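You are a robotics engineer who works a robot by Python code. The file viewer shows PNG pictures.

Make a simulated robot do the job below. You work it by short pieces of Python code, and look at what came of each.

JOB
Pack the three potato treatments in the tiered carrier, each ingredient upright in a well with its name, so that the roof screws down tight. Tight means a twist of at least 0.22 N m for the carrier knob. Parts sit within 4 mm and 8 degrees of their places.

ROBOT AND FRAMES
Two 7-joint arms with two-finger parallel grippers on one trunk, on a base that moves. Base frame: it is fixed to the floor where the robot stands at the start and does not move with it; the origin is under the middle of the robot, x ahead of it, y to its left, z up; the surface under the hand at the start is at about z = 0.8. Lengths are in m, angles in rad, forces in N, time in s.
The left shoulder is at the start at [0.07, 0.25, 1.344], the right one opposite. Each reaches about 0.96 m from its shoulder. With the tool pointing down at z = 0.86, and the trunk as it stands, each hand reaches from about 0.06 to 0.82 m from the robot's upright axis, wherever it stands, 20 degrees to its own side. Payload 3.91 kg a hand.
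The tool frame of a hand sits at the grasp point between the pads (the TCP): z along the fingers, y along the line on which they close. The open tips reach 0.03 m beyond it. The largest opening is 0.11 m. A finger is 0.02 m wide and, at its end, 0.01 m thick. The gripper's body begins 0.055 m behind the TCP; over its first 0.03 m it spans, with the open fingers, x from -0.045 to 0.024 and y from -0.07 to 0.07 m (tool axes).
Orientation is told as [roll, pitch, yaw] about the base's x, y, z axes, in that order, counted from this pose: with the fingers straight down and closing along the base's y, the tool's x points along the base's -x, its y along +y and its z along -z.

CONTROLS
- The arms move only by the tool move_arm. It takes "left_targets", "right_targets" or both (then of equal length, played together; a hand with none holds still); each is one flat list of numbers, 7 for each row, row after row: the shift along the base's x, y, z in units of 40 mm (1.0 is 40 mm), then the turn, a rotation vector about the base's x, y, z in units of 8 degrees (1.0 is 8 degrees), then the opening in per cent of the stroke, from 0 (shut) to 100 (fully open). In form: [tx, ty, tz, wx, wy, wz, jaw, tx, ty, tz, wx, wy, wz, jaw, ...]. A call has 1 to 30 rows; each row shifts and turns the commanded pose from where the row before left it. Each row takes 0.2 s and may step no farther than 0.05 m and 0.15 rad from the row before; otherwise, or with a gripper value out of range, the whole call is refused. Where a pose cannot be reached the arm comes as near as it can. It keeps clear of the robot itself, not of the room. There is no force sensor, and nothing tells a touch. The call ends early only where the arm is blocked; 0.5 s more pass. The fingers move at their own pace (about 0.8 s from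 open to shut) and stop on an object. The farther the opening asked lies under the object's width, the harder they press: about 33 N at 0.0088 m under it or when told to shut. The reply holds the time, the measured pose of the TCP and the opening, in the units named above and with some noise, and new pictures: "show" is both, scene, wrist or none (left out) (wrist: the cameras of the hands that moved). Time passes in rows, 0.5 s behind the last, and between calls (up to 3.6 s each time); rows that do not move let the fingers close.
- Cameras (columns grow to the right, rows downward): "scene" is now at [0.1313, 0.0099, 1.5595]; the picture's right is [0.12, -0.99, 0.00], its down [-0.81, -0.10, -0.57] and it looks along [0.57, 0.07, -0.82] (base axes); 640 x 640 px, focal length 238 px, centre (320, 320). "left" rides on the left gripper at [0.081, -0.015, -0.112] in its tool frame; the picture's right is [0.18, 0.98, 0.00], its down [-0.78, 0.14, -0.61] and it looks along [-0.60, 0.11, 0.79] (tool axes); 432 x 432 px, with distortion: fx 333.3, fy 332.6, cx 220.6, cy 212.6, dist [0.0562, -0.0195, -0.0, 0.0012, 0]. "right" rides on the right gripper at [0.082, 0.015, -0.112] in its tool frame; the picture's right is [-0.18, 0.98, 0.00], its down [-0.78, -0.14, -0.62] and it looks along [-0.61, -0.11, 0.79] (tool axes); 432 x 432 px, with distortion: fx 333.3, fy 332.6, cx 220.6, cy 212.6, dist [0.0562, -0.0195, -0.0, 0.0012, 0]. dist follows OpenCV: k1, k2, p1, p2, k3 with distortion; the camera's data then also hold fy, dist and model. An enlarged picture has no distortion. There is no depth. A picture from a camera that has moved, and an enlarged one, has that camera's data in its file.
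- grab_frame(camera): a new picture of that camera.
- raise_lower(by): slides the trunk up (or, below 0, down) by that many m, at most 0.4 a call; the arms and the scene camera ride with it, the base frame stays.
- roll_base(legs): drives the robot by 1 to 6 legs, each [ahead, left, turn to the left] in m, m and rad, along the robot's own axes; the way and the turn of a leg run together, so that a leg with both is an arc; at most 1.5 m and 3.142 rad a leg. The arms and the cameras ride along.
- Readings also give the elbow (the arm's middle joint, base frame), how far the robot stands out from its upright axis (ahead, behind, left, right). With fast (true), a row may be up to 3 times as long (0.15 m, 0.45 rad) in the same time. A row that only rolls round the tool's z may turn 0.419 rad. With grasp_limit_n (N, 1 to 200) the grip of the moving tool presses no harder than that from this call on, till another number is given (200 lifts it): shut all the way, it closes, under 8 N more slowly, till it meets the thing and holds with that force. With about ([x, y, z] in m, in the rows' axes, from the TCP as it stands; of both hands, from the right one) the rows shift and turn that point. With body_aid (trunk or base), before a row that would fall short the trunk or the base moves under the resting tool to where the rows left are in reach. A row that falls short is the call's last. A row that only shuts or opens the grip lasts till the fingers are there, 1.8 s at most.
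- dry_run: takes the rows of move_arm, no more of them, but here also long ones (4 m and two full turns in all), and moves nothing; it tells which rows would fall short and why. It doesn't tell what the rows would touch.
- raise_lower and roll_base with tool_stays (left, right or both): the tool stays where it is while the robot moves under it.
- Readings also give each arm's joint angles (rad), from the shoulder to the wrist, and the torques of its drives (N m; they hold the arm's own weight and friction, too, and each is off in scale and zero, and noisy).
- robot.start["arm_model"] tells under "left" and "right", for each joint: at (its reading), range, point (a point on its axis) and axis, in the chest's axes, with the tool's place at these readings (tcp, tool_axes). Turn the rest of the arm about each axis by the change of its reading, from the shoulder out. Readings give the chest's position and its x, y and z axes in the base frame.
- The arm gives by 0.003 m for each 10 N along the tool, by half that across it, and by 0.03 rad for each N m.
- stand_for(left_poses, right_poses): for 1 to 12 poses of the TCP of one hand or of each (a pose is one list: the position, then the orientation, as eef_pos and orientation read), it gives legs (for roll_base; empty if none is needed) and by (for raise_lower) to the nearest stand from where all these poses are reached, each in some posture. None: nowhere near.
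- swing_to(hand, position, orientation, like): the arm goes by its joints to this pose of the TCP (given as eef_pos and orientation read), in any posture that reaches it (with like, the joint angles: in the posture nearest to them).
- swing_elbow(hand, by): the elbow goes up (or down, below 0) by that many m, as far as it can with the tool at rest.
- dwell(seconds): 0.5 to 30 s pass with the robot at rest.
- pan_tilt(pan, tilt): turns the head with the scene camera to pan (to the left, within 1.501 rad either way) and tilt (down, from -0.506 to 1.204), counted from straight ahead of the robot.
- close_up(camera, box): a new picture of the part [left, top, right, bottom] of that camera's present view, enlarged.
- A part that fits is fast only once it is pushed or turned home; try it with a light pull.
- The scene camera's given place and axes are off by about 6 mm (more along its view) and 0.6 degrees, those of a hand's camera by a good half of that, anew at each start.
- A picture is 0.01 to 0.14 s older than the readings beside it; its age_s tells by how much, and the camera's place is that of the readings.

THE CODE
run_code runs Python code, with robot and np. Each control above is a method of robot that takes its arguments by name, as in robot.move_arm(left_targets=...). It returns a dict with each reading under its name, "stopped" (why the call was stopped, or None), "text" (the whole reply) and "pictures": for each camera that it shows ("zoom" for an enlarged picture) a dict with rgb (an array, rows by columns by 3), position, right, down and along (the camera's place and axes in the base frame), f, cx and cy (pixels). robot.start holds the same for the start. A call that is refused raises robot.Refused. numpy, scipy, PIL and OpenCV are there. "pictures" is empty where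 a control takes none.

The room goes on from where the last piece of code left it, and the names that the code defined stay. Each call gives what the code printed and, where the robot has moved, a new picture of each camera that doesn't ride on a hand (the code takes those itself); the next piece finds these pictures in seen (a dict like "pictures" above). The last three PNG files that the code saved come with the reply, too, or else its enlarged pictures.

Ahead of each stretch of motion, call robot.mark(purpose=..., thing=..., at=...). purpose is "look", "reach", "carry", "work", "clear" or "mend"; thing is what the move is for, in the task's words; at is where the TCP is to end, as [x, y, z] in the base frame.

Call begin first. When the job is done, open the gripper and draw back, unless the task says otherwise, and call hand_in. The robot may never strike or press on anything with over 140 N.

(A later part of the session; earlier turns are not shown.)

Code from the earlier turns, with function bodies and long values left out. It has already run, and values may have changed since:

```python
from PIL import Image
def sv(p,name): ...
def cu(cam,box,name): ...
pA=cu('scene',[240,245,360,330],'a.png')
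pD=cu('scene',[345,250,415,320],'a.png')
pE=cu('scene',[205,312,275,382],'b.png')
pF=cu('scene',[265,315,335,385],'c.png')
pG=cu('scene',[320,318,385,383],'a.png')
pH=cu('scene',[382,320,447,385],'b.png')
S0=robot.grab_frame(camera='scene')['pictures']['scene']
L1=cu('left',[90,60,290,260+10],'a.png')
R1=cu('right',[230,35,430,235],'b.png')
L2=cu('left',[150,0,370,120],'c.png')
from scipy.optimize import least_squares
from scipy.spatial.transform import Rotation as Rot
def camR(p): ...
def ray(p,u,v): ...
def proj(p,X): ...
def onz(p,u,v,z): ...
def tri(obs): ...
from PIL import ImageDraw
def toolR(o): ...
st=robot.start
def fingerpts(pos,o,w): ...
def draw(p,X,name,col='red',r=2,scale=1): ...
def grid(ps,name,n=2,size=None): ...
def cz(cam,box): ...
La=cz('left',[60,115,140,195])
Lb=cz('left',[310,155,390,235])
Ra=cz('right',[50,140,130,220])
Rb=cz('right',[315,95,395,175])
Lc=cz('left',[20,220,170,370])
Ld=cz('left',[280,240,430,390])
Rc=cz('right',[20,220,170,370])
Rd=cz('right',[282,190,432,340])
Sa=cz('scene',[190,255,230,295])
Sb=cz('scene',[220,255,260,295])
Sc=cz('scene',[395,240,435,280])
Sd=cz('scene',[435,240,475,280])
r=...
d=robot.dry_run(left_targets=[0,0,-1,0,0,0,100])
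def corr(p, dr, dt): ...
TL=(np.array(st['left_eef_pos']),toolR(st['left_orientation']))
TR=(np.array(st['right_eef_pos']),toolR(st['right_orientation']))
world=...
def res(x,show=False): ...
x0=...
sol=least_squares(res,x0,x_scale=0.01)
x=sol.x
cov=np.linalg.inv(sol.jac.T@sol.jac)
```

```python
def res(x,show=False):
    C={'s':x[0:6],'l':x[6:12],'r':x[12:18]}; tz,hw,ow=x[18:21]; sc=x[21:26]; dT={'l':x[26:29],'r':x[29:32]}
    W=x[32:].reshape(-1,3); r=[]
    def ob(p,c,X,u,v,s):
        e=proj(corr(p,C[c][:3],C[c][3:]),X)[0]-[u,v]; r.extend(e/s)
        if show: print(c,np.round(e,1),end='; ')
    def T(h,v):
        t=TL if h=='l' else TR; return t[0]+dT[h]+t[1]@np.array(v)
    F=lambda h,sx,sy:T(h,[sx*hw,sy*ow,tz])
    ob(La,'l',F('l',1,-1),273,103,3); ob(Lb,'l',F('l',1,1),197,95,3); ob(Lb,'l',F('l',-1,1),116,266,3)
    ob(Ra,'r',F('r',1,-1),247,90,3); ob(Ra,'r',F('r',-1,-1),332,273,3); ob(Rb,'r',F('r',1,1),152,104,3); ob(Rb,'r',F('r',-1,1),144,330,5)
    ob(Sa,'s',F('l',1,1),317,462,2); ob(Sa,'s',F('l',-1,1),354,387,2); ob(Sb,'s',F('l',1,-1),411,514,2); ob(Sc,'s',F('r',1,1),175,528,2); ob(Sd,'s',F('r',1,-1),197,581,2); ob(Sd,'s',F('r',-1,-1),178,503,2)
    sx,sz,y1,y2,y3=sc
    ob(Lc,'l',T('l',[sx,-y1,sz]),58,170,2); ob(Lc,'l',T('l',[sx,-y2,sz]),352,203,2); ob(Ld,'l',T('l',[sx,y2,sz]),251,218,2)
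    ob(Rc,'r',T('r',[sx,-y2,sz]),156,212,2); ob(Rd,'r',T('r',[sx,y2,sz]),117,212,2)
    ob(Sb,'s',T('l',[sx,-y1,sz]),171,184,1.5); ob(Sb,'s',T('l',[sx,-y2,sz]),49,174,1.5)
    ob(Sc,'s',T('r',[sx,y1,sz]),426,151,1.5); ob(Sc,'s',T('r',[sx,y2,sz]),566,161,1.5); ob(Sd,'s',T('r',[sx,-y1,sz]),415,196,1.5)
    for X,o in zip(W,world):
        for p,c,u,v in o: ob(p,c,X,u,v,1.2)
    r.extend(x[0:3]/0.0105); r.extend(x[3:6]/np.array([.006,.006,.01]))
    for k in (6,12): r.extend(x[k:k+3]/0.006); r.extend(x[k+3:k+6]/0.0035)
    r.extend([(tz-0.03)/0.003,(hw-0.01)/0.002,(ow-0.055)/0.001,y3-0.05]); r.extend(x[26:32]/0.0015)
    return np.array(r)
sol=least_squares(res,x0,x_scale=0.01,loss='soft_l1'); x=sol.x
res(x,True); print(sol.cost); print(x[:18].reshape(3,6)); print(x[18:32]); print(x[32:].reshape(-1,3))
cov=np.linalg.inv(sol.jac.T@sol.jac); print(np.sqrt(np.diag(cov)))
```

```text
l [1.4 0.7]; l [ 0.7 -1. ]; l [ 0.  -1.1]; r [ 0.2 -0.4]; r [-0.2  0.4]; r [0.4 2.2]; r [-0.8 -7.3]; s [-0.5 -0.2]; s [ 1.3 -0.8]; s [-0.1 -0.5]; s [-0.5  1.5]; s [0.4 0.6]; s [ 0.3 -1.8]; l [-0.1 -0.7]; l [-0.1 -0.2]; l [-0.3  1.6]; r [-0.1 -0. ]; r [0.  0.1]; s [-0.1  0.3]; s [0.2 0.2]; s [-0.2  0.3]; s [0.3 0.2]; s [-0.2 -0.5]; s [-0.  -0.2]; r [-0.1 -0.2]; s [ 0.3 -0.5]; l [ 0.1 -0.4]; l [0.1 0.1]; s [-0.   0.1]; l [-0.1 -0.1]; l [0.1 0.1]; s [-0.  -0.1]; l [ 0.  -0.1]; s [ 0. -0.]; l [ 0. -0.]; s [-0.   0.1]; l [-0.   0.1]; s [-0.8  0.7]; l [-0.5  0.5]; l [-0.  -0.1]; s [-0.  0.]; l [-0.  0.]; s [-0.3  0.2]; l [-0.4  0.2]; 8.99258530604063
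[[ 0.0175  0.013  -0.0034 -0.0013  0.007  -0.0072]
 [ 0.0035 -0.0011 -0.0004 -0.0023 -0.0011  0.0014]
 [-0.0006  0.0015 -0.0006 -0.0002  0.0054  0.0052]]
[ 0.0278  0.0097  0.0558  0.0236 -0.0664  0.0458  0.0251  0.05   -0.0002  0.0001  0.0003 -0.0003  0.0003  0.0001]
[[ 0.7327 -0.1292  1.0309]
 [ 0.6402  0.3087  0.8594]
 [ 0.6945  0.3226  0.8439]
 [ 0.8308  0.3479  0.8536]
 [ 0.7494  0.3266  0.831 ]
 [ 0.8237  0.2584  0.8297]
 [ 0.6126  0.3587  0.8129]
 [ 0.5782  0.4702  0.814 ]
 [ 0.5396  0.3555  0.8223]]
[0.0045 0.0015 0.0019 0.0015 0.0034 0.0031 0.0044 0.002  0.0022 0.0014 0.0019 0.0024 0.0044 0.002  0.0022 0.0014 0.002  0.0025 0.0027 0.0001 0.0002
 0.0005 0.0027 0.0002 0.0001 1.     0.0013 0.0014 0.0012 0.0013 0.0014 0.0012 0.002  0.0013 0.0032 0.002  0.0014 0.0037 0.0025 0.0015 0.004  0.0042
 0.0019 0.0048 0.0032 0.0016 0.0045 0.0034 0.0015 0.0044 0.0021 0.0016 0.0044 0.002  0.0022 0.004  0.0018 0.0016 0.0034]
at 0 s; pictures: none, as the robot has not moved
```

```python
CAL={'s':x[0:6].copy(),'l':x[6:12].copy(),'r':x[12:18].copy()}
def C(p,c): return corr(p,CAL[c][:3],CAL[c][3:])
from scipy.ndimage import map_coordinates, gaussian_filter
def circ(c,r,n=72,a0=0,a1=2*np.pi):
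    a=np.linspace(a0,a1,n,endpoint=False); return np.c_[c[0]+r*np.cos(a),c[1]+r*np.sin(a),np.full(n,c[2])]
def fitpts(p,pts,z):
    P=np.array([onz(p,u,v,z)[:2] for u,v in pts]); A=np.c_[2*P,np.ones(len(P))]; s=np.linalg.lstsq(A,(P**2).sum(1),rcond=None)[0]
    r=np.sqrt(s[2]+s[0]**2+s[1]**2); return np.array([s[0],s[1],z]),r,np.std(np.linalg.norm(P-s[:2],axis=1))
def edges(p,c,r,win=5,n=90,sig=1.0,mask=None):
    im=np.stack([gaussian_filter(p['rgb'][...,k].astype(float),sig) for k in range(3)],-1)
    U=proj(p,circ(c,r,n)); U2=proj(p,circ(c,r+1e-4,n)); Tn=np.roll(U,-1,0)-np.roll(U,1,0); N=np.c_[Tn[:,1],-Tn[:,0]]; N/=np.linalg.norm(N,axis=1)[:,None]
    t=np.arange(-win,win+.01,.25); out=[]
    for i,(u,nn) in enumerate(zip(U,N)):
        if mask is not None and not mask(360.*i/n): continue
        q=u[None]+t[:,None]*nn[None]-0.5
        if q.min()<0 or q[:,0].max()>im.shape[1]-1 or q[:,1].max()>im.shape[0]-1: continue
        pr=np.stack([map_coordinates(im[...,k],[q[:,1],q[:,0]],order=1) for k in range(3)],-1)
        g=np.linalg.norm(np.gradient(pr,axis=0),axis=1); g=gaussian_filter(g,2); j=np.argmax(g)
        if 0<j<len(t)-1 and g[j]>0.3: out.append(u+t[j]*nn)
    return np.array(out)
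def fitcirc(p,c,r,win=5,fixr=False,it=3,mask=None,sig=1.0):
    c=np.array(c,float)
    for k in range(it):
        E=edges(p,c,r,win if k<it-1 else max(2,win/2),mask=mask,sig=sig)
        P=np.array([onz(p,u,v,c[2])[:2] for u,v in E])
        f=lambda s:np.linalg.norm(P-s[:2],axis=1)-(r if fixr else s[2])
        s=least_squares(f,[c[0],c[1],r],loss='cauchy',f_scale=0.0003,x_scale=.001); c[:2]=s.x[:2]
        if not fixr: r=s.x[2]
    return c,r,float(np.median(np.abs(s.fun))),len(E)
def over(p,curves,name=None,scale=1):
    im=Image.fromarray(p['rgb']).resize((p['rgb'].shape[1]*scale,p['rgb'].shape[0]*scale),Image.LANCZOS); d=ImageDraw.Draw(im)
    for X in curves:
        for u,v in proj(p,X)*scale: d.point([u-.5,v-.5],fill=(0,255,255)); d.point([u+.5,v-.5],fill=(0,0,0))
    if name: im.save(name)
    return {'rgb':np.array(im)}
zt=0.822
def box4(l,t,r,b): return [(l,(t+b)/2),(r,(t+b)/2),((l+r)/2,t),((l+r)/2,b)]
G=C(pG,'s');Y=C(pH,'s');Pk=C(pE,'s');Rf=C(pF,'s');Po=C(pD,'s')
init={'green':(G,[(63,290),(320,89),(579,325),(330,553),(130,470),(500,160)],{'cotton':(165,133,279,234),'water':(372,156,456,230),'salt':(107,298,209,392),'lime':(424,309,542,416),'potato':(250,398,391,531)}),
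'yellow':(Y,[(60,260),(270,97),(594,380),(390,568),(170,470),(500,195)],{'cotton':(189,124,304,224),'honey':(393,192,495,280),'potato':(82,247,217,371),'egg':(415,358,553,481),'oil':(247,423,338,509)}),
'pink':(Pk,[(74,330),(350,93),(547,260),(260,509),(150,190),(470,420)],{'potato':(290,110,409,209),'cotton':(128,198,240,287),'clove':(430,226,502,286),'aloe':(136,349,241,444),'onion':(311,354,429,460)})}
tiers={};ims=[]
for nm,(p,pts,wl) in init.items():
    c,r,e=fitpts(p,pts,zt); c,r,e,n=fitcirc(p,c,r,5); print(nm,c,r,e); cv=[circ(c,r,200)]; W={}
    for w,b in wl.items():
        cw,rw,e=fitpts(p,box4(*b),zt); cw,rw,e,n=fitcirc(p,cw,rw,4); d=cw-c
        print('  ',w,cw,round(rw,4),round(e,5),'R',round(np.hypot(*d[:2]),4),'ang',round(np.degrees(np.arctan2(d[1],d[0])),1)); W[w]=(cw,rw); cv.append(circ(cw,rw,60))
    tiers[nm]=dict(c=c,r=r,W=W); ims.append(over(p,cv))
c,r,e=fitpts(Rf,[(43,310),(290,98),(509,290),(260,517)],0.809); c,r,e,n=fitcirc(Rf,c,r); print('roof',c,r,e); roofc=c
ims.append(over(Rf,[circ(c,r,200)]))
grid(ims,'a.png')
```

```text
green [ 0.5067 -0.0448  0.822 ] 0.08989912105072488 9.089033696396687e-05
   cotton [ 0.5523 -0.0067  0.822 ] 0.0204 0.00022 R 0.0594 ang 39.9
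   water [ 0.5566 -0.0766  0.822 ] 0.0155 7e-05 R 0.0592 ang -32.5
   salt [0.4851 0.0101 0.822 ] 0.0181 0.0 R 0.0589 ang 111.5
   lime [ 0.4918 -0.1018  0.822 ] 0.0205 7e-05 R 0.0589 ang -104.6
   potato [ 0.4477 -0.0483  0.822 ] 0.024 6e-05 R 0.059 ang -176.6
yellow [ 0.5201 -0.2563  0.822 ] 0.08987161023279756 9.10319257638667e-05
   cotton [ 0.5743 -0.2344  0.822 ] 0.0199 9e-05 R 0.0585 ang 22.1
   honey [ 0.5569 -0.301   0.822 ] 0.0171 0.0001 R 0.0578 ang -50.5
   potato [ 0.5159 -0.1971  0.822 ] 0.0229 0.0001 R 0.0594 ang 94.1
   egg [ 0.4876 -0.3054  0.822 ] 0.0218 7e-05 R 0.0588 ang -123.6
   oil [ 0.4624 -0.241   0.822 ] 0.0144 6e-05 R 0.0598 ang 165.1
pink [0.4812 0.3522 0.822 ] 0.08999317313043627 0.00010126137636091992
   potato [0.5395 0.3552 0.822 ] 0.0228 9e-05 R 0.0584 ang 3.0
   cotton [0.4954 0.4086 0.822 ] 0.0199 0.00013 R 0.0582 ang 75.9
   clove [0.502  0.2967 0.822 ] 0.013 0.00011 R 0.0592 ang -69.5
   aloe [0.4309 0.3832 0.822 ] 0.0184 8e-05 R 0.0592 ang 148.3
   onion [0.435  0.3141 0.822 ] 0.0208 9e-05 R 0.0599 ang -140.6
roof [0.4966 0.1555 0.809 ] 0.09037090561195113 0.00010461750122951058
at 0 s; pictures: a.png
```

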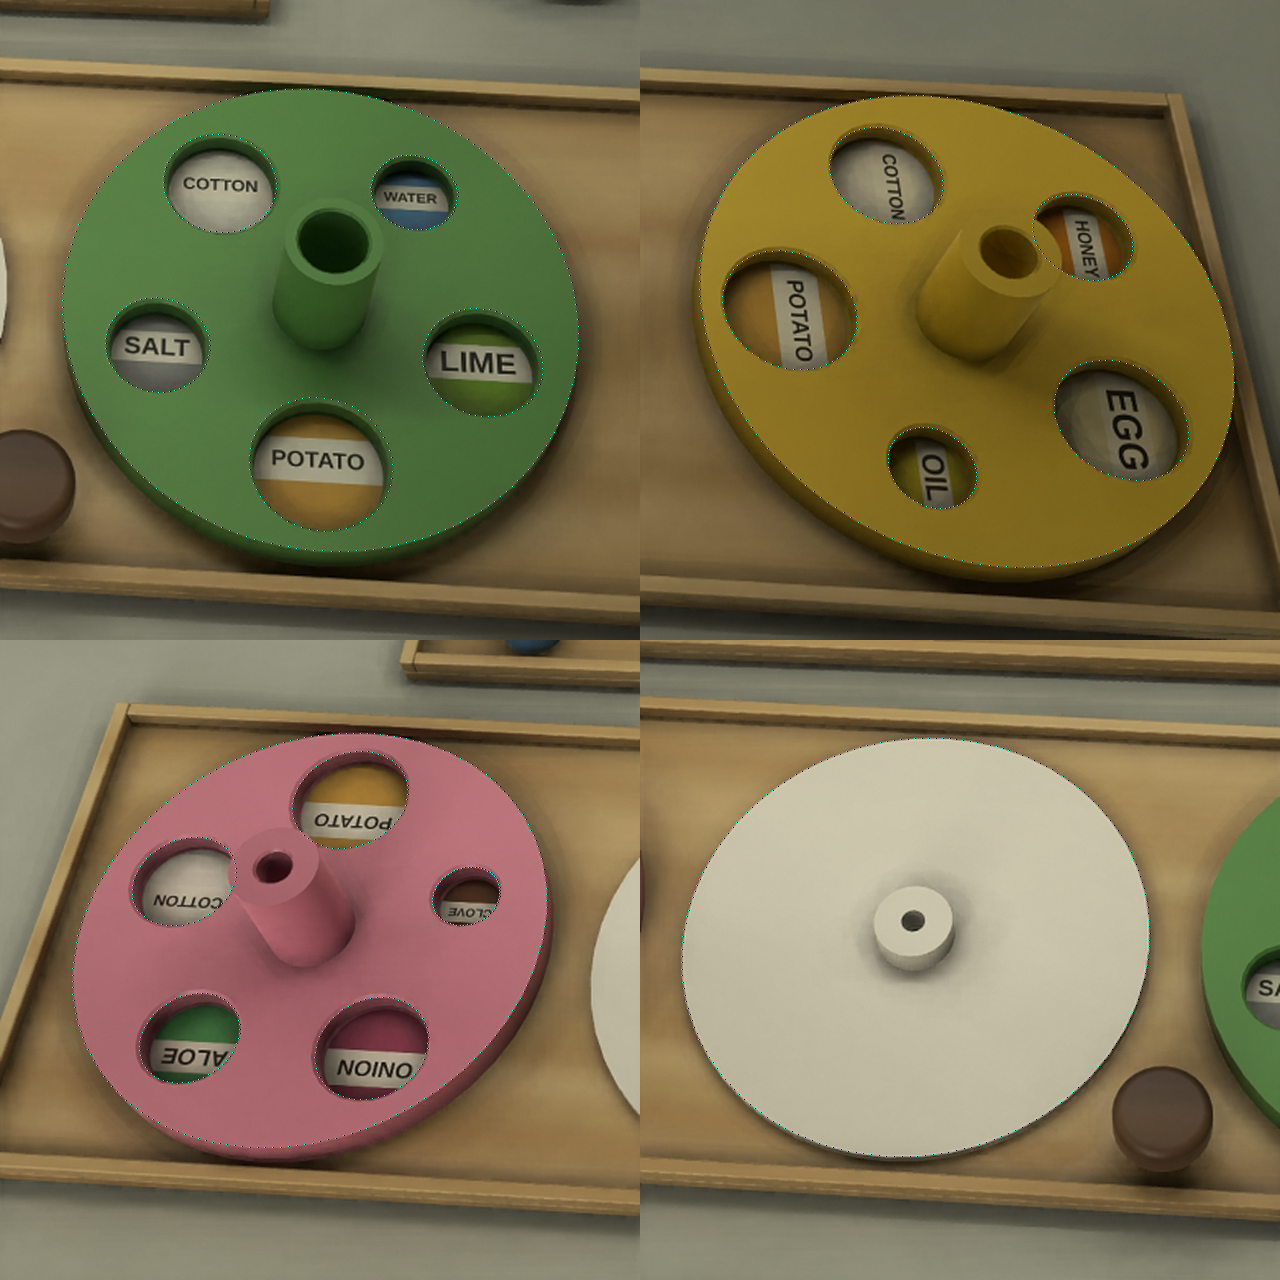

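```python
def zon(p,u,v,xy):
    o,d=ray(p,u,v); t=np.dot(np.array(xy[:2])-o[:2],d[:2])/np.dot(d[:2],d[:2]); X=o+t*d; return X[2],np.linalg.norm(X[:2]-xy[:2])
ims=[]
for nm,p,hb,bb,c0 in [('green',G,(284,196,383,285),(298,208,369,273),tiers['green']['c']),('yellow',Y,(322,207,420,297),(339,225,399,279),tiers['yellow']['c']),('pink',Pk,(229,187,320,265),(254,210,294,242),tiers['pink']['c']),('roof',Rf,(234,246,313,316),(261,270,285,291),roofc)]:
    z,e=zon(p,(bb[0]+bb[2])/2,(bb[1]+bb[3])/2,c0)
    ch,rh,_=fitpts(p,box4(*hb),z); ch,rh,e1,n=fitcirc(p,ch,rh,3)
    cb,rb,_=fitpts(p,box4(*bb),z); cb,rb,e2,n=fitcirc(p,cb,rb,3)
    print(nm,z,e,ch,rh,cb,rb)
    ims.append(over(p,[circ(ch,rh,50),circ(cb,rb,30),circ(c0,rh,50),circ([c0[0],c0[1],0.806],0.09,200)]))
grid(ims,'a.png')
pc=np.array([0.7327,-0.1292])
for nm,u,v in [('tip',400,89),('thread end',393,119),('s3',380,158),('s2',345,276),('s1',313,386),('base',288,464)]:
    print(nm,zon(Po,u,v,pc))
R1c=C(R1,'r')
for nm,u,v in [('tip',290.5,401),('thread end',277,374),('s3',260,340),('s2',218,258),('s1',185,198),('base',164,160)]:
    print(nm,zon(R1c,u,v,pc))
for z in (0.805,0.81,0.815):
    c,r,e=fitpts(Po,[(121,460),(260,350),(452,495),(310,607)],z); print(fitcirc(Po,c,r,4))
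    c,r,e=fitpts(R1c,[(40,160),(175,21),(289,120),(140,265)],z); print(fitcirc(R1c,c,r,3))
```

```text
green 0.870173251792675 0.00010973521844712683 [ 0.5066 -0.0449  0.8702] 0.016439162994979148 [ 0.5061 -0.0446  0.8702] 0.011755531685302282
yellow 0.8699855714356577 0.00021725366464735846 [ 0.5203 -0.2566  0.87  ] 0.016473167805660115 [ 0.5204 -0.2565  0.87  ] 0.009904407234172548
pink 0.8701385213682953 7.847849029691145e-05 [0.4812 0.3523 0.8701] 0.016470890172886075 [0.4806 0.3518 0.8701] 0.006642363925749731
roof 0.8213019539701507 1.1480626633153877e-06 [0.4964 0.1554 0.8213] 0.01501387948607426 [0.4964 0.1553 0.8213] 0.004505522902581484
tip (np.float64(1.0307716165441998), np.float64(4.548053678523578e-05))
thread end (np.float64(1.016999167031833), np.float64(0.0006689313579532154))
s3 (np.float64(0.9980559551179808), np.float64(0.0001725536924687723))
s2 (np.float64(0.9362992551800664), np.float64(0.00012141104042371432))
s1 (np.float64(0.8711851203530734), np.float64(0.0003107067459479375))
base (np.float64(0.8193427257457638), np.float64(0.0004783452757305545))
tip (np.float64(1.0309544950215015), np.float64(1.3731831515274266e-05))
thread end (np.float64(1.0161670961026064), np.float64(0.00016832159872963342))
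s3 (np.float64(0.9954121521917655), np.float64(0.0004238523373997749))
s2 (np.float64(0.9320813688815306), np.float64(0.0008332209582486554))
s1 (np.float64(0.8674863419240908), np.float64(0.0002813080256346734))
base (np.float64(0.8146712147236037), np.float64(0.00021680430516584644))
(array([ 0.7394, -0.1302,  0.805 ]), np.float64(0.07182203460812936), 0.00014683764191524007, 72)
(array([ 0.7349, -0.1284,  0.805 ]), np.float64(0.07154021093415705), 0.00016201629061073086, 68)
(array([ 0.7353, -0.1292,  0.81  ]), np.float64(0.07134768396841715), 0.00014571015160399353, 72)
(array([ 0.7328, -0.1293,  0.81  ]), np.float64(0.0706734555377833), 0.00016315467880290146, 69)
(array([ 0.7313, -0.1283,  0.815 ]), np.float64(0.07087114269109512), 0.00014458430824784013, 72)
(array([ 0.7308, -0.1302,  0.815 ]), np.float64(0.06980811827181486), 0.00015199689073490397, 70)
at 0 s; pictures: a.png
```

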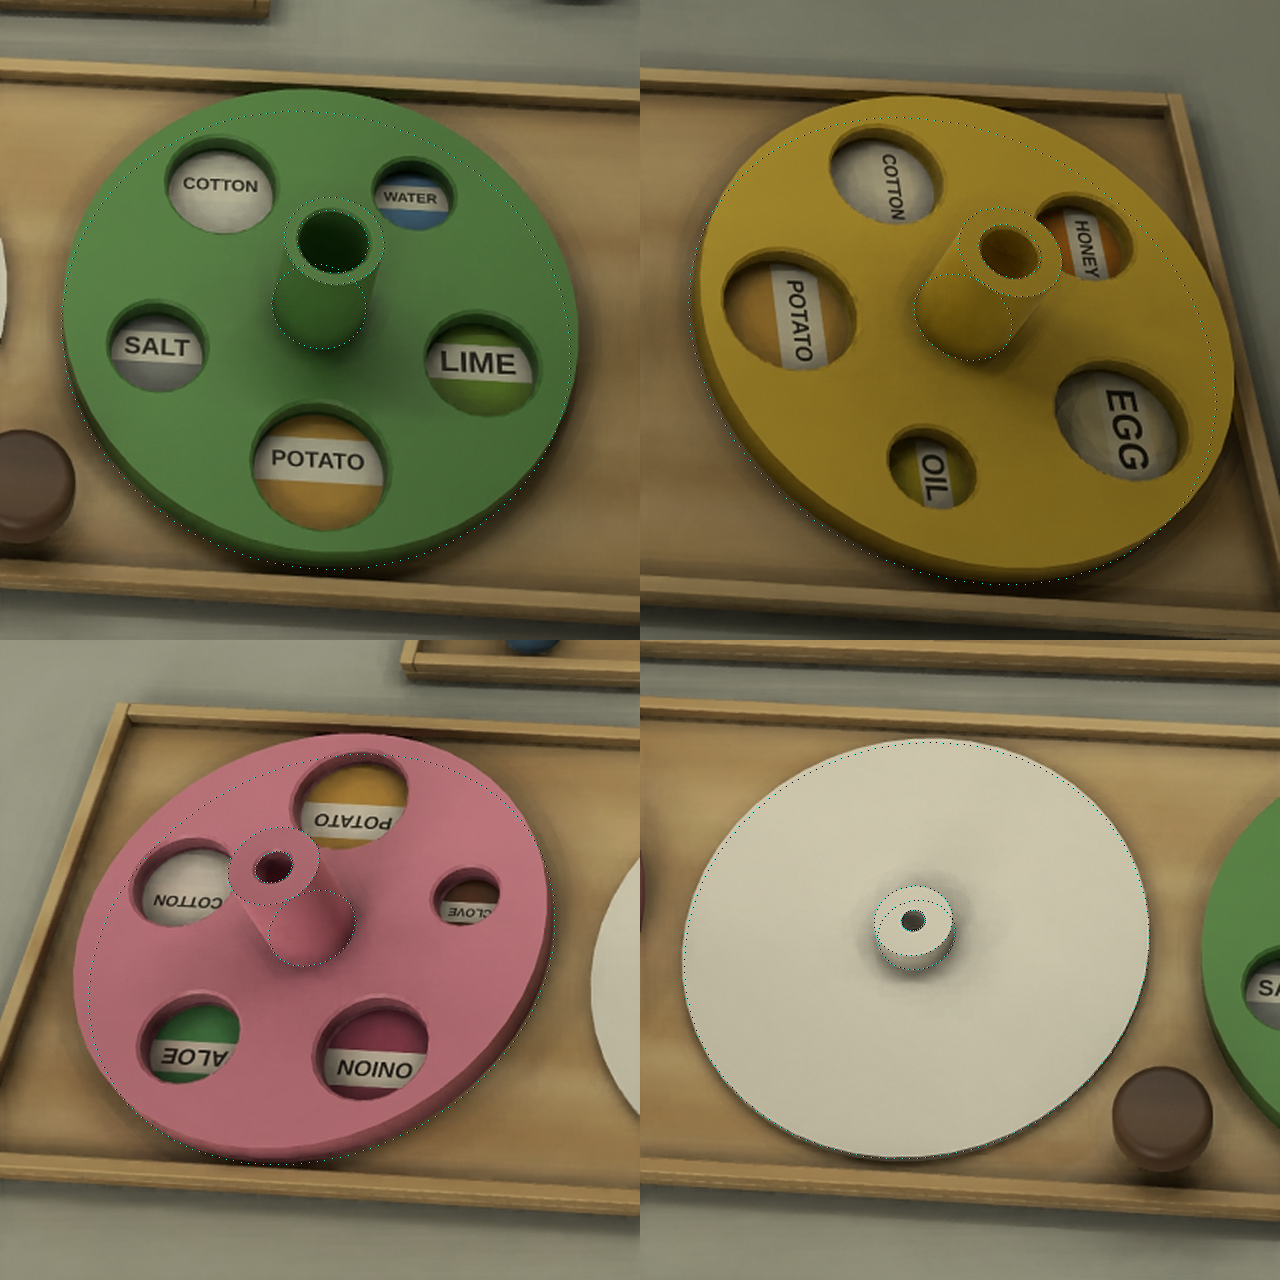

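```python
I1=cz('scene',[248,260,303,315]); I2=cz('scene',[295,262,350,317])
for p,n in ((I1,'a.png'),(I2,'b.png')):
    Image.fromarray(p['rgb']).resize((1280,1280),Image.LANCZOS).save(n)
LI=[cz('left',b) for b in ([10,100,90,180],[140,90,220,170],[140,160,220,240],[90,190,170,270])]
grid(LI,'c.png')
```

```text
at 0 s; pictures: a.png, b.png, c.png
```

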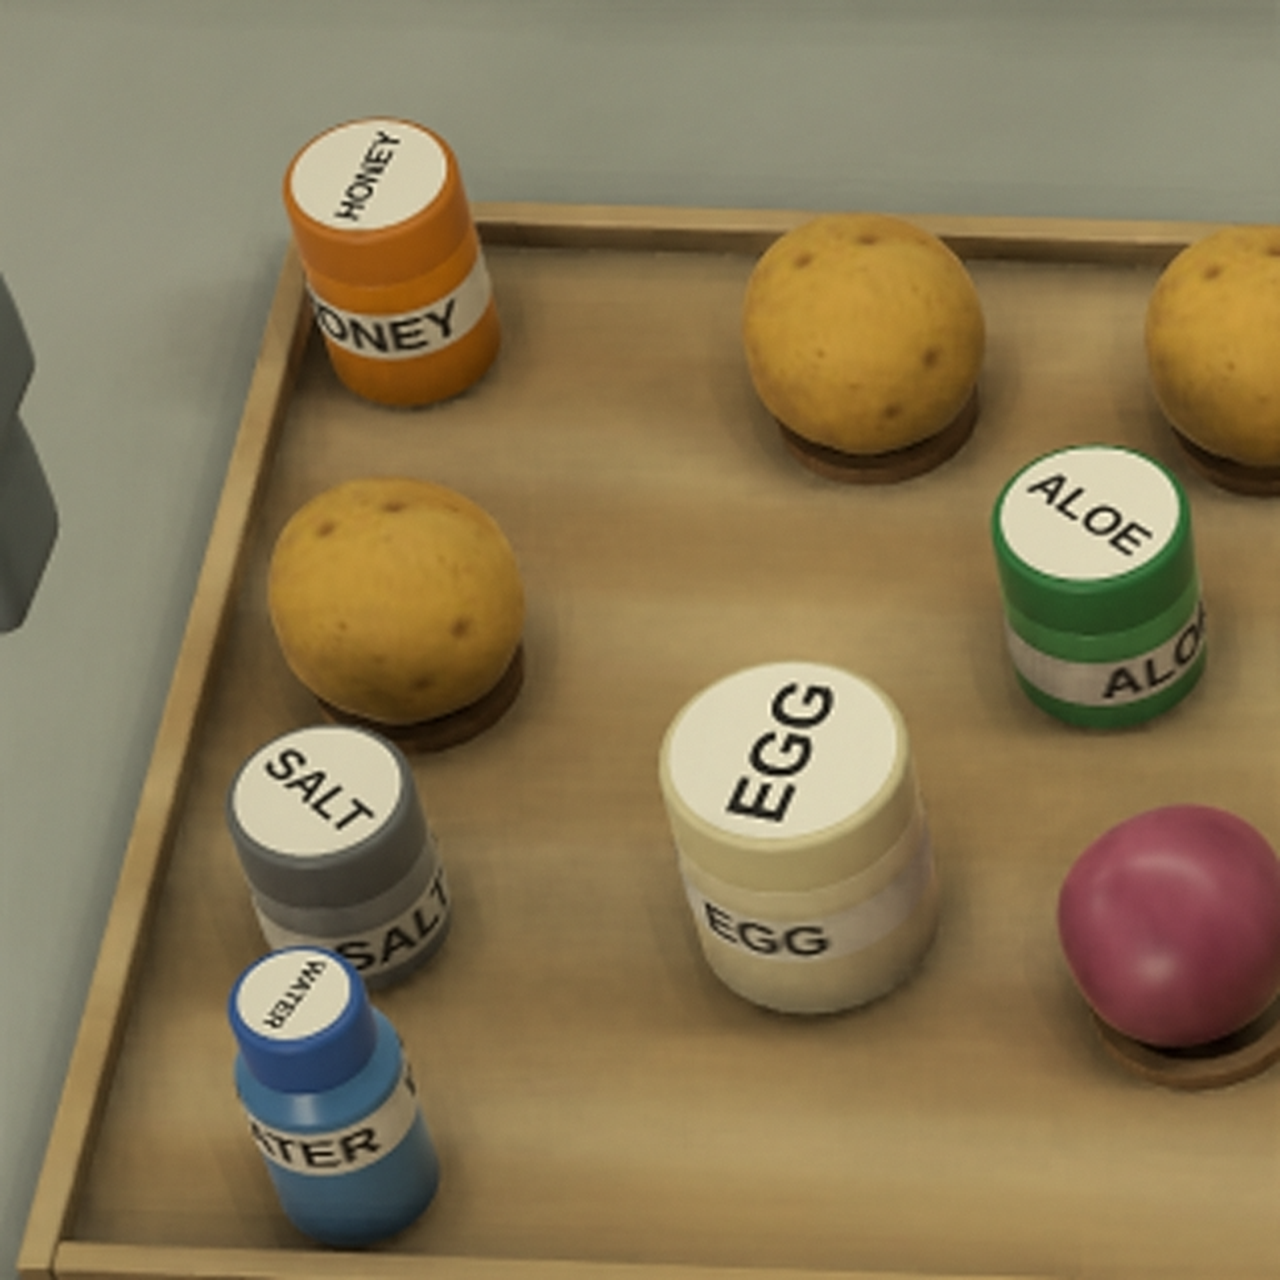

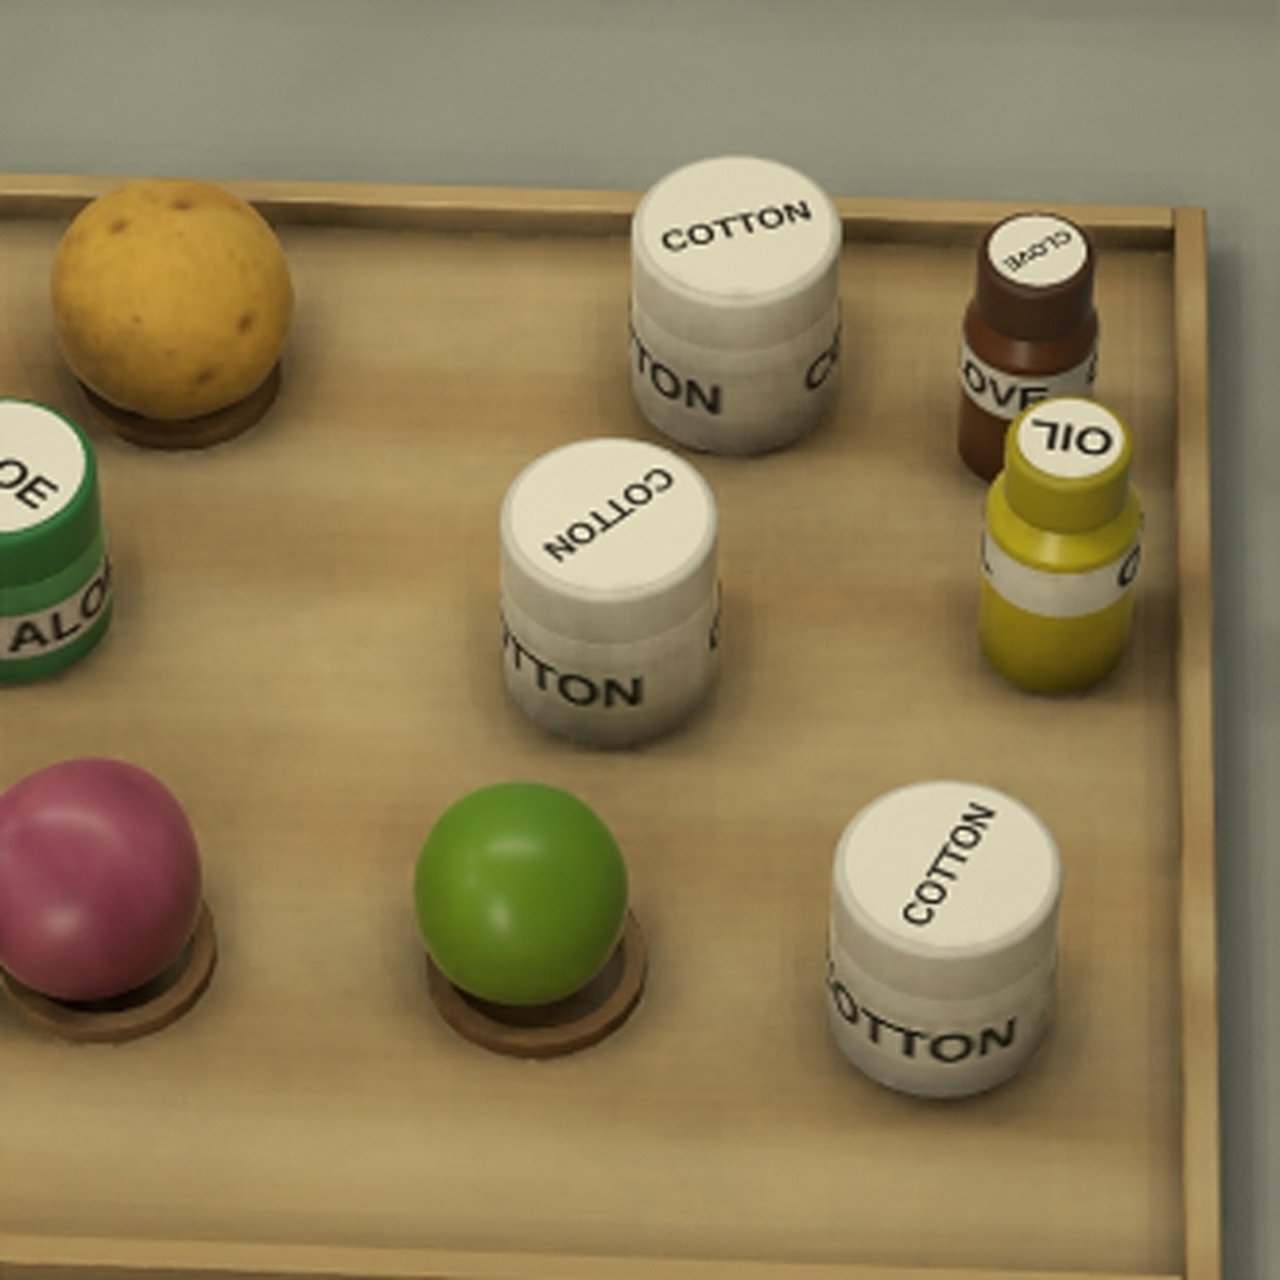

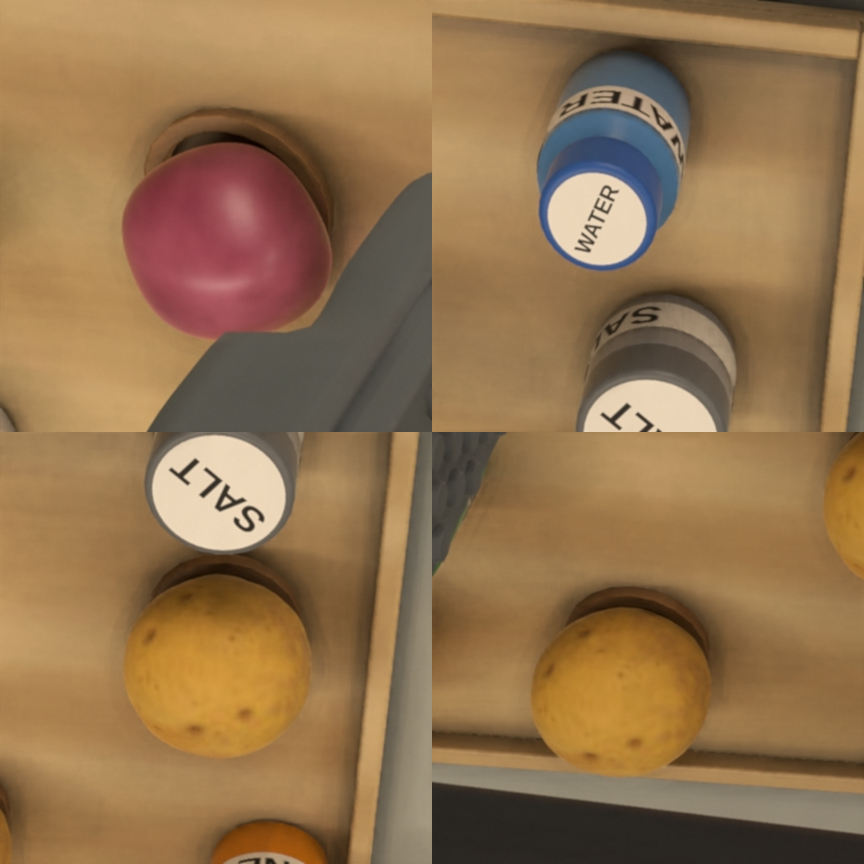

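```python
z0=0.808
A1=C(I1,'s');A2=C(I2,'s')
jars={ # picture, label box (1280 px), bottom nearest-edge px, body left/right px at some height
'honey':(A1,(290,120,447,229),(408,405),0.0155),
'salt':(A1,(233,727,402,857),(372,990),0.016),
'water':(A1,(237,949,353,1039),(352,1244),0.0135),
'egg':(A1,(668,662,898,838),(815,1013),0.0205),
'aloe':(A1,(1001,447,1181,580),(1108,727),0.0168),
'cotton1':(A2,(637,157,836,294),(738,454),0.0185),
'cotton2':(A2,(505,438,712,588),(610,744),0.0185),
'cotton3':(A2,(839,782,1055,947),(940,1096),0.0185),
'clove':(A2,(988,214,1087,286),None,0.0118),
'oil':(A2,(1017,399,1127,479),(1052,692),0.013)}
obj={};cv1=[];cv2_=[]
for nm,(p,b,bot,rb) in jars.items():
    b=np.array(b)/2; cu_,cv_=(b[0]+b[2])/2,(b[1]+b[3])/2
    if bot is None: zt_=0.860
    else:
        B=onz(p,bot[0]/2,bot[1]/2,z0+0.001)
        best=None
        for z in np.arange(0.83,0.88,0.0002):
            T=onz(p,cu_,cv_,z); e=abs(np.hypot(*(T-B)[:2])-rb)+ (0 if T[0]>B[0] else 1)
            if best is None or e<best[0]: best=(e,z)
        zt_=best[1]
    c,r,e=fitpts(p,box4(*b),zt_); c,r,e,n=fitcirc(p,c,r,2.5)
    print(nm,c,round(r,4),'h',round(zt_-z0,4)); obj[nm]=dict(c=c,rl=r,r=rb,top=zt_)
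    (cv1 if p is A1 else cv2_).extend([circ(c,r,40),circ([c[0],c[1],z0+.001],rb,60),circ([c[0],c[1],z0+.02],rb,60)])
fr={'potato1':(A1,(268,478,525,725)),'potato2':(A1,(743,212,986,454)),'potato3':(A2,(52,178,294,420)),'onion':(A2,(-42,758,203,1000)),'lime':(A2,(414,781,629,1005))}
def sph(p,c,r,n=60):
    d=c-p['position']; d/=np.linalg.norm(d); a=np.cross(d,[0,0,1]); a/=np.linalg.norm(a); b=np.cross(d,a); t=np.linspace(0,2*np.pi,n)
    return c+r*(np.cos(t)[:,None]*a+np.sin(t)[:,None]*b)
for nm,(p,b) in fr.items():
    b=np.array(b)/2; u,v=(b[0]+b[2])/2,(b[1]+b[3])/2; r=0.02
    for k in range(4):
        c=onz(p,u,v,z0+r); U=proj(p,sph(p,c,r)); r*=((b[2]-b[0])+(b[3]-b[1]))/(np.ptp(U[:,0])+np.ptp(U[:,1]))
    print(nm,c,r,np.ptp(U,axis=0),b[2]-b[0],b[3]-b[1]); obj[nm]=dict(c=c,r=r,top=z0+2*r)
    (cv1 if p is A1 else cv2_).extend([sph(p,c,r),circ([c[0],c[1],z0+.003],0.018,60)])
over(A1,cv1,'a.png',2);over(A2,cv2_,'b.png',2)
print(tri([(A2,80/2,879/2),(C(LI[0],'l'),227,241)]),tri([(A1,396/2,601/2),(C(LI[2],'l'),217,234)]),tri([(A1,864/2,333/2),(C(LI[3],'l'),189,259)]))
```

```text
honey [0.8314 0.3481 0.8524] 0.014 h 0.0444
salt [0.6953 0.3232 0.8434] 0.0141 h 0.0354
water [0.6403 0.3089 0.8594] 0.009 h 0.0514
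egg [0.7046 0.2433 0.8542] 0.0192 h 0.0462
aloe [0.7701 0.204  0.8462] 0.0155 h 0.0382
cotton1 [0.8411 0.0817 0.8484] 0.0172 h 0.0404
cotton2 [0.7695 0.0959 0.8486] 0.0173 h 0.0406
cotton3 [0.6996 0.031  0.848 ] 0.0172 h 0.04
clove [0.8289 0.0275 0.86  ] 0.0085 h 0.052
oil [0.7851 0.0183 0.86  ] 0.0091 h 0.052
potato1 [0.7503 0.3266 0.8299] 0.021885523849062352 [126.9992 125.0014] 128.5 123.5
potato2 [0.8242 0.2578 0.8299] 0.021900505665371387 [120.7948 121.7057] 121.5 121.0
potato3 [0.8293 0.1839 0.8299] 0.02188199292085704 [120.0818 121.9188] 121.0 121.0
onion [0.6949 0.1773 0.8285] 0.020543242559300588 [121.7967 121.7034] 122.5 121.0
lime [0.7021 0.1029 0.8266] 0.018550263294509484 [109.5785 109.9213] 107.5 112.0
(array([0.6966, 0.1777, 0.8268]), [0.0003, 0.0003]) (array([0.7507, 0.3268, 0.8298]), [0.0002, 0.0002]) (array([0.8247, 0.2581, 0.8292]), [0.0001, 0.0001])
at 0 s; pictures: a.png, b.png
```

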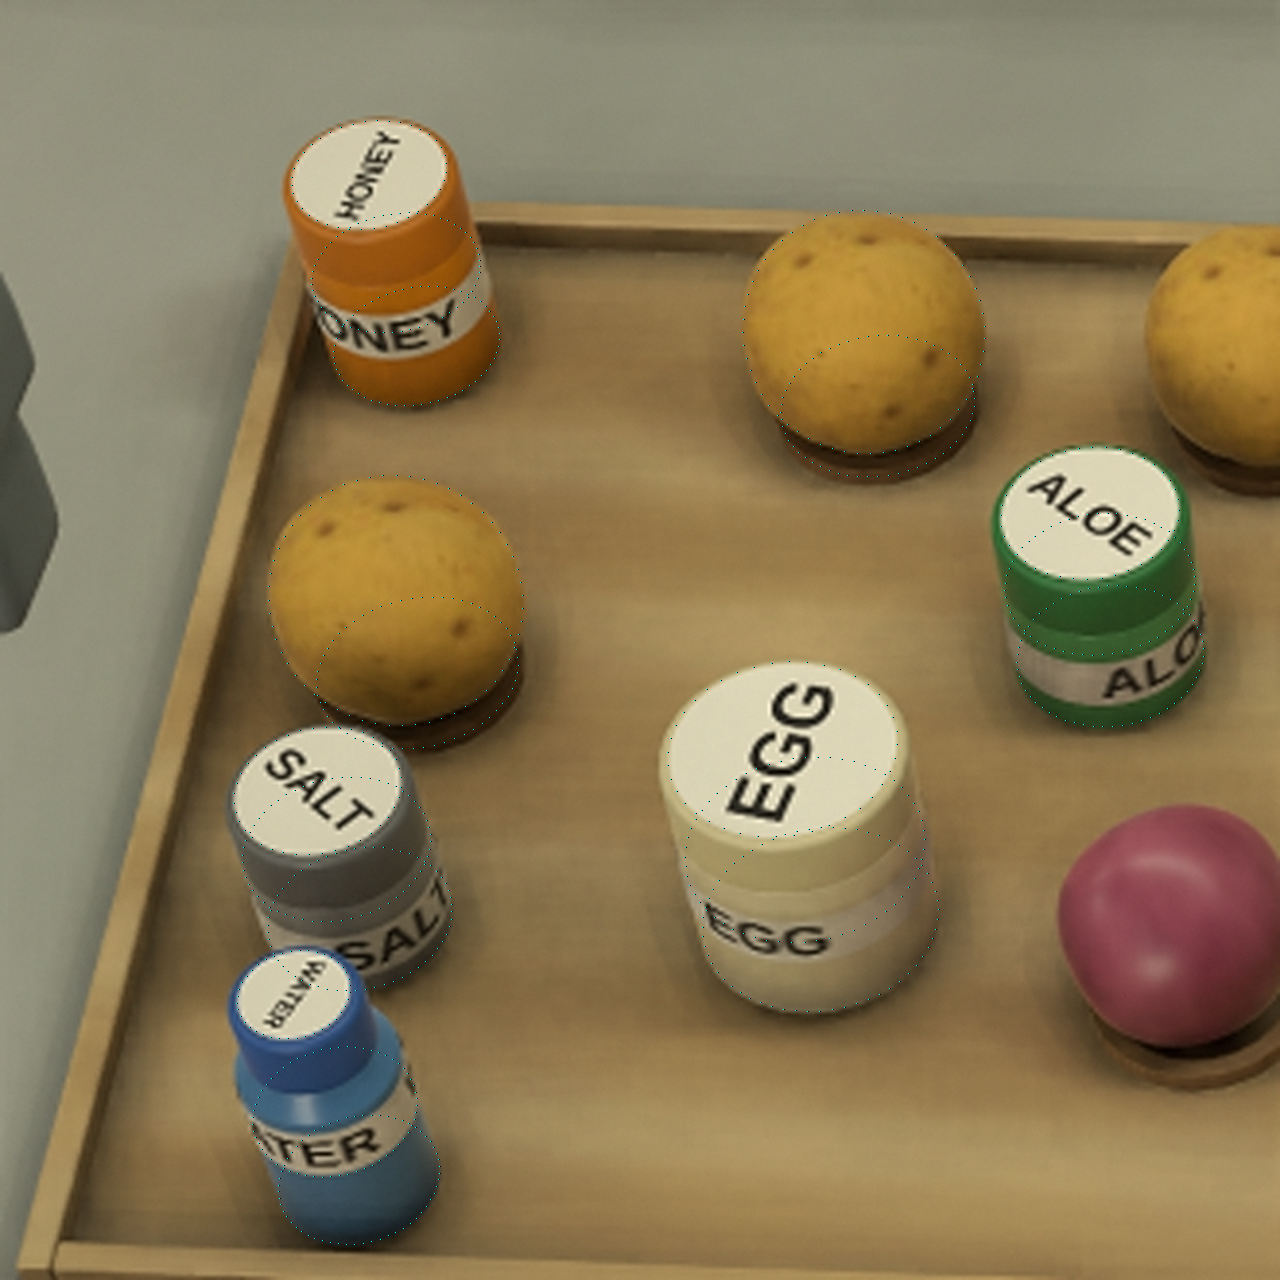

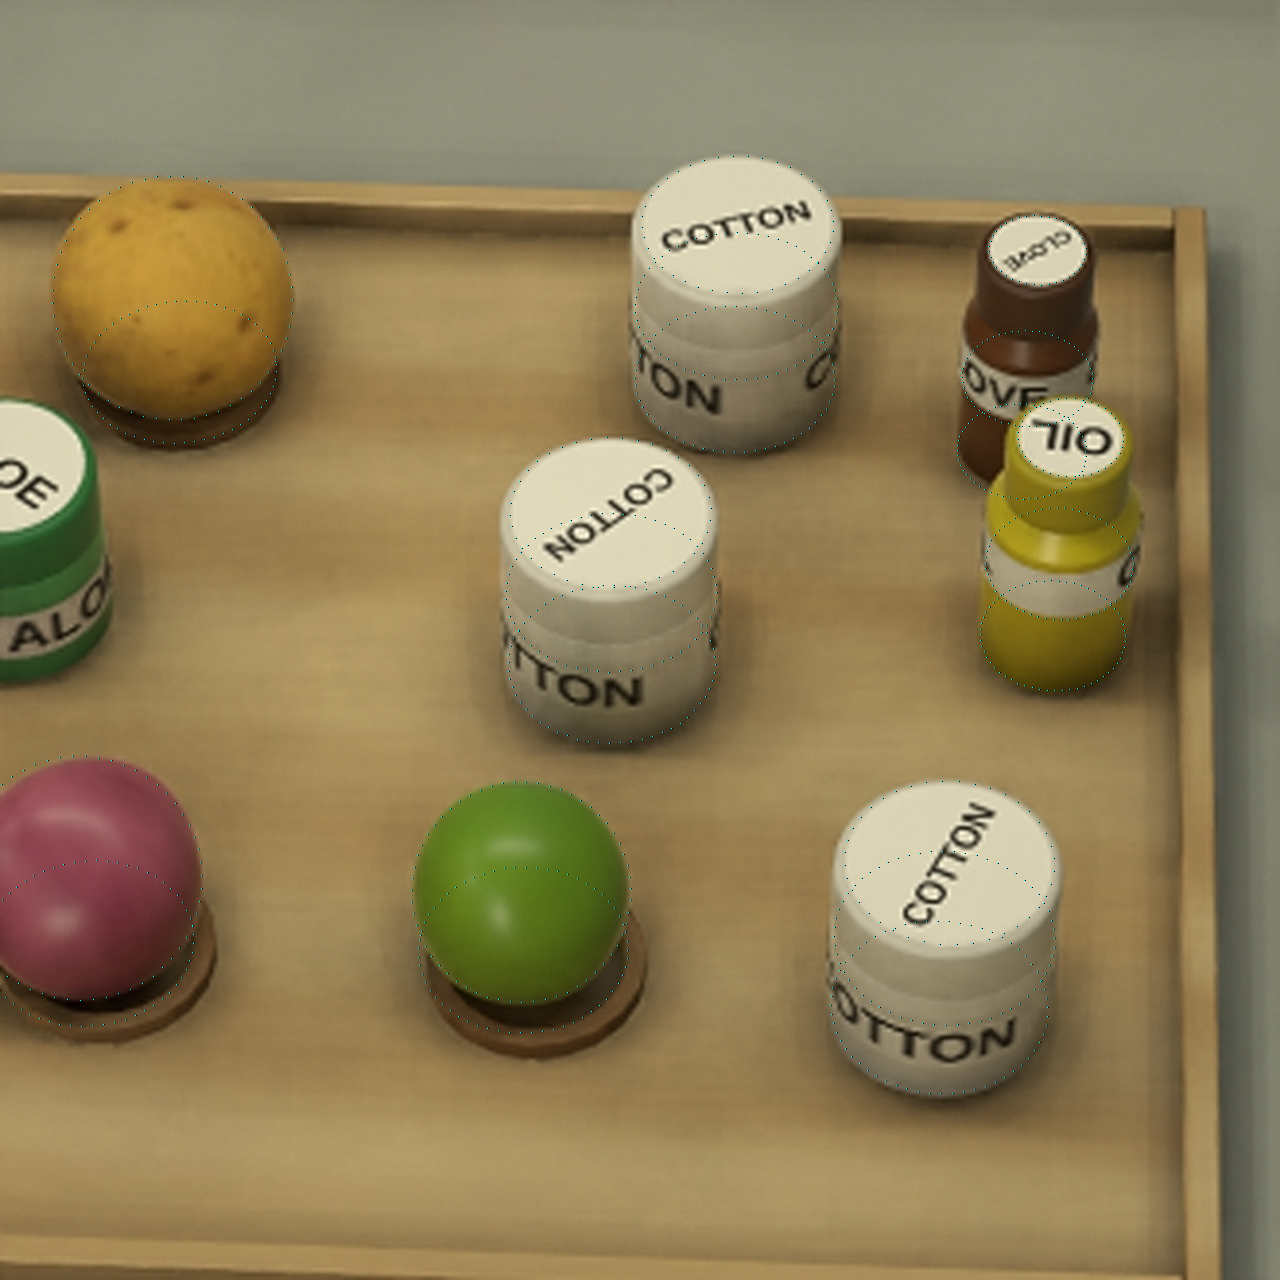

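```python
S=C(S0,'s')
for uv in [(137,383),(320,394),(498,405),(320,408)]: print(uv,onz(S,*uv,0.802))
pT=cz('scene',[120,330,520,470]); sv(pT,'a.png')
lp=[[0.831,0.348,0.86,0,0,0],[0.841,0.082,0.86,0,0,0],[0.829,0.027,0.87,0,0,0],[0.829,0.027,0.96,0,0,0],[0.4876,-0.305,0.87,0,0,-0.5],[0.557,-0.301,0.95,0,0,-0.5],[0.431,0.383,0.86,0,0,0]]
rp=[[0.733,-0.129,1.10,0,0,0],[0.42,0.075,0.85,0,0,0]]
r=robot.stand_for(left_poses=lp,right_poses=rp); print(r)
r=robot.stand_for(left_poses=lp); print(r)
```

```text
(137, 383) [0.3085 0.6512 0.802 ]
(320, 394) [0.3459 0.048  0.802 ]
(498, 405) [ 0.3788 -0.4988  0.802 ]
(320, 408) [0.3033 0.0427 0.802 ]
{'stopped': None, 'text': 'legs: [[0.075, 0.0, 0.0], [0.0, 0.0, -0.262]]\nby: -0.2', 'legs': [[0.075, 0.0, 0.0], [0.0, 0.0, -0.262]], 'by': -0.2, 'pictures': {}}
{'stopped': None, 'text': 'legs: [[0.075, 0.0, 0.0], [0.0, 0.0, -0.524]]\nby: -0.1', 'legs': [[0.075, 0.0, 0.0], [0.0, 0.0, -0.524]], 'by': -0.1, 'pictures': {}}
at 0 s; pictures: scene, a.png
```

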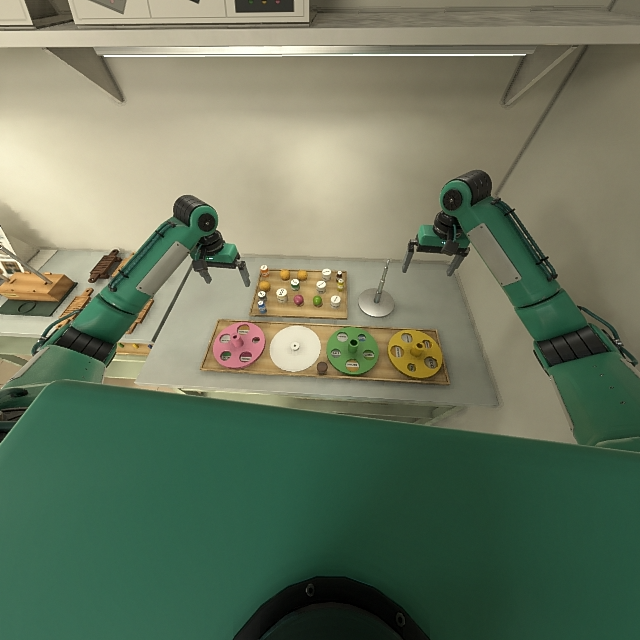

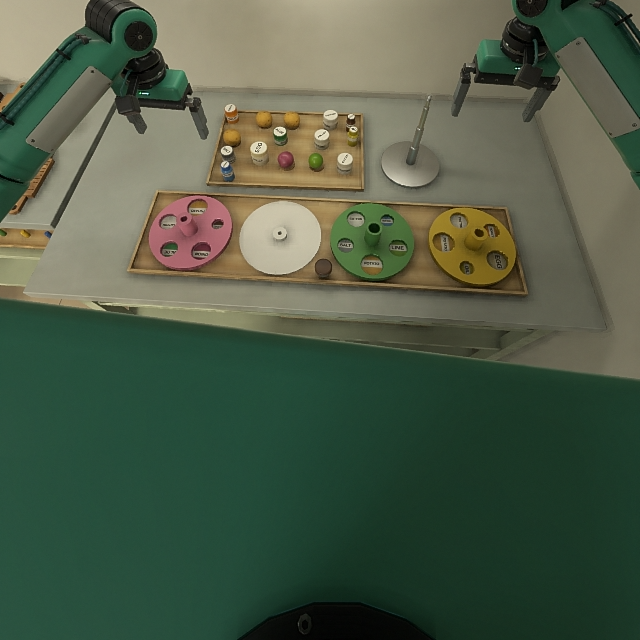

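```python
pW=cz('scene',[420,20,640,460]); sv(pW,'a.png')
for uv in [(200,255),(320,258),(450,263),(470,320),(498,405)]: print(uv,onz(S,*uv,0.802))
AM=robot.start['arm_model']
def fk(h,q):
    m=AM[h]; P=np.array(m['point']);A=np.array(m['axis']); A=A/np.linalg.norm(A,axis=1)[:,None]
    R=np.eye(3);t=np.zeros(3);pts=[];ax=[]
    for i in range(7):
        pts.append(R@P[i]+t); ax.append(R@A[i])
        Ri=Rot.from_rotvec(A[i]*(q[i]-m['at'][i])).as_matrix(); t=R@(P[i]-Ri@P[i])+t; R=R@Ri
    return R@np.array(m['tcp'])+t,R@np.array(m['tool_axes']).T,np.array(pts),np.array(ax)
print(fk('left',st['left_joint angles'])[:2])
for h in ('left','right'):
    P=np.array(AM[h]['point']); print(np.linalg.norm(P[3]-P[1]),np.linalg.norm(P[5]-P[3]),np.linalg.norm(np.array(AM[h]['tcp'])-P[5]))
```

```text
(200, 255) [0.93   0.6966 0.802 ]
(320, 258) [0.9726 0.1271 0.802 ]
(450, 263) [ 1.0052 -0.4631  0.802 ]
(470, 320) [ 0.6938 -0.4836  0.802 ]
(498, 405) [ 0.3788 -0.4988  0.802 ]
(array([ 0.5659,  0.3497, -0.2781]), array([[-1.    ,  0.0016,  0.0096],
       [ 0.0016,  1.    ,  0.0017],
       [-0.0096,  0.0017, -1.    ]]))
0.40052002446819057 0.3705962897817516 0.19000455257703694
0.40058039143223173 0.37052932407570655 0.19000447363154374
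at 0 s; pictures: a.png
```

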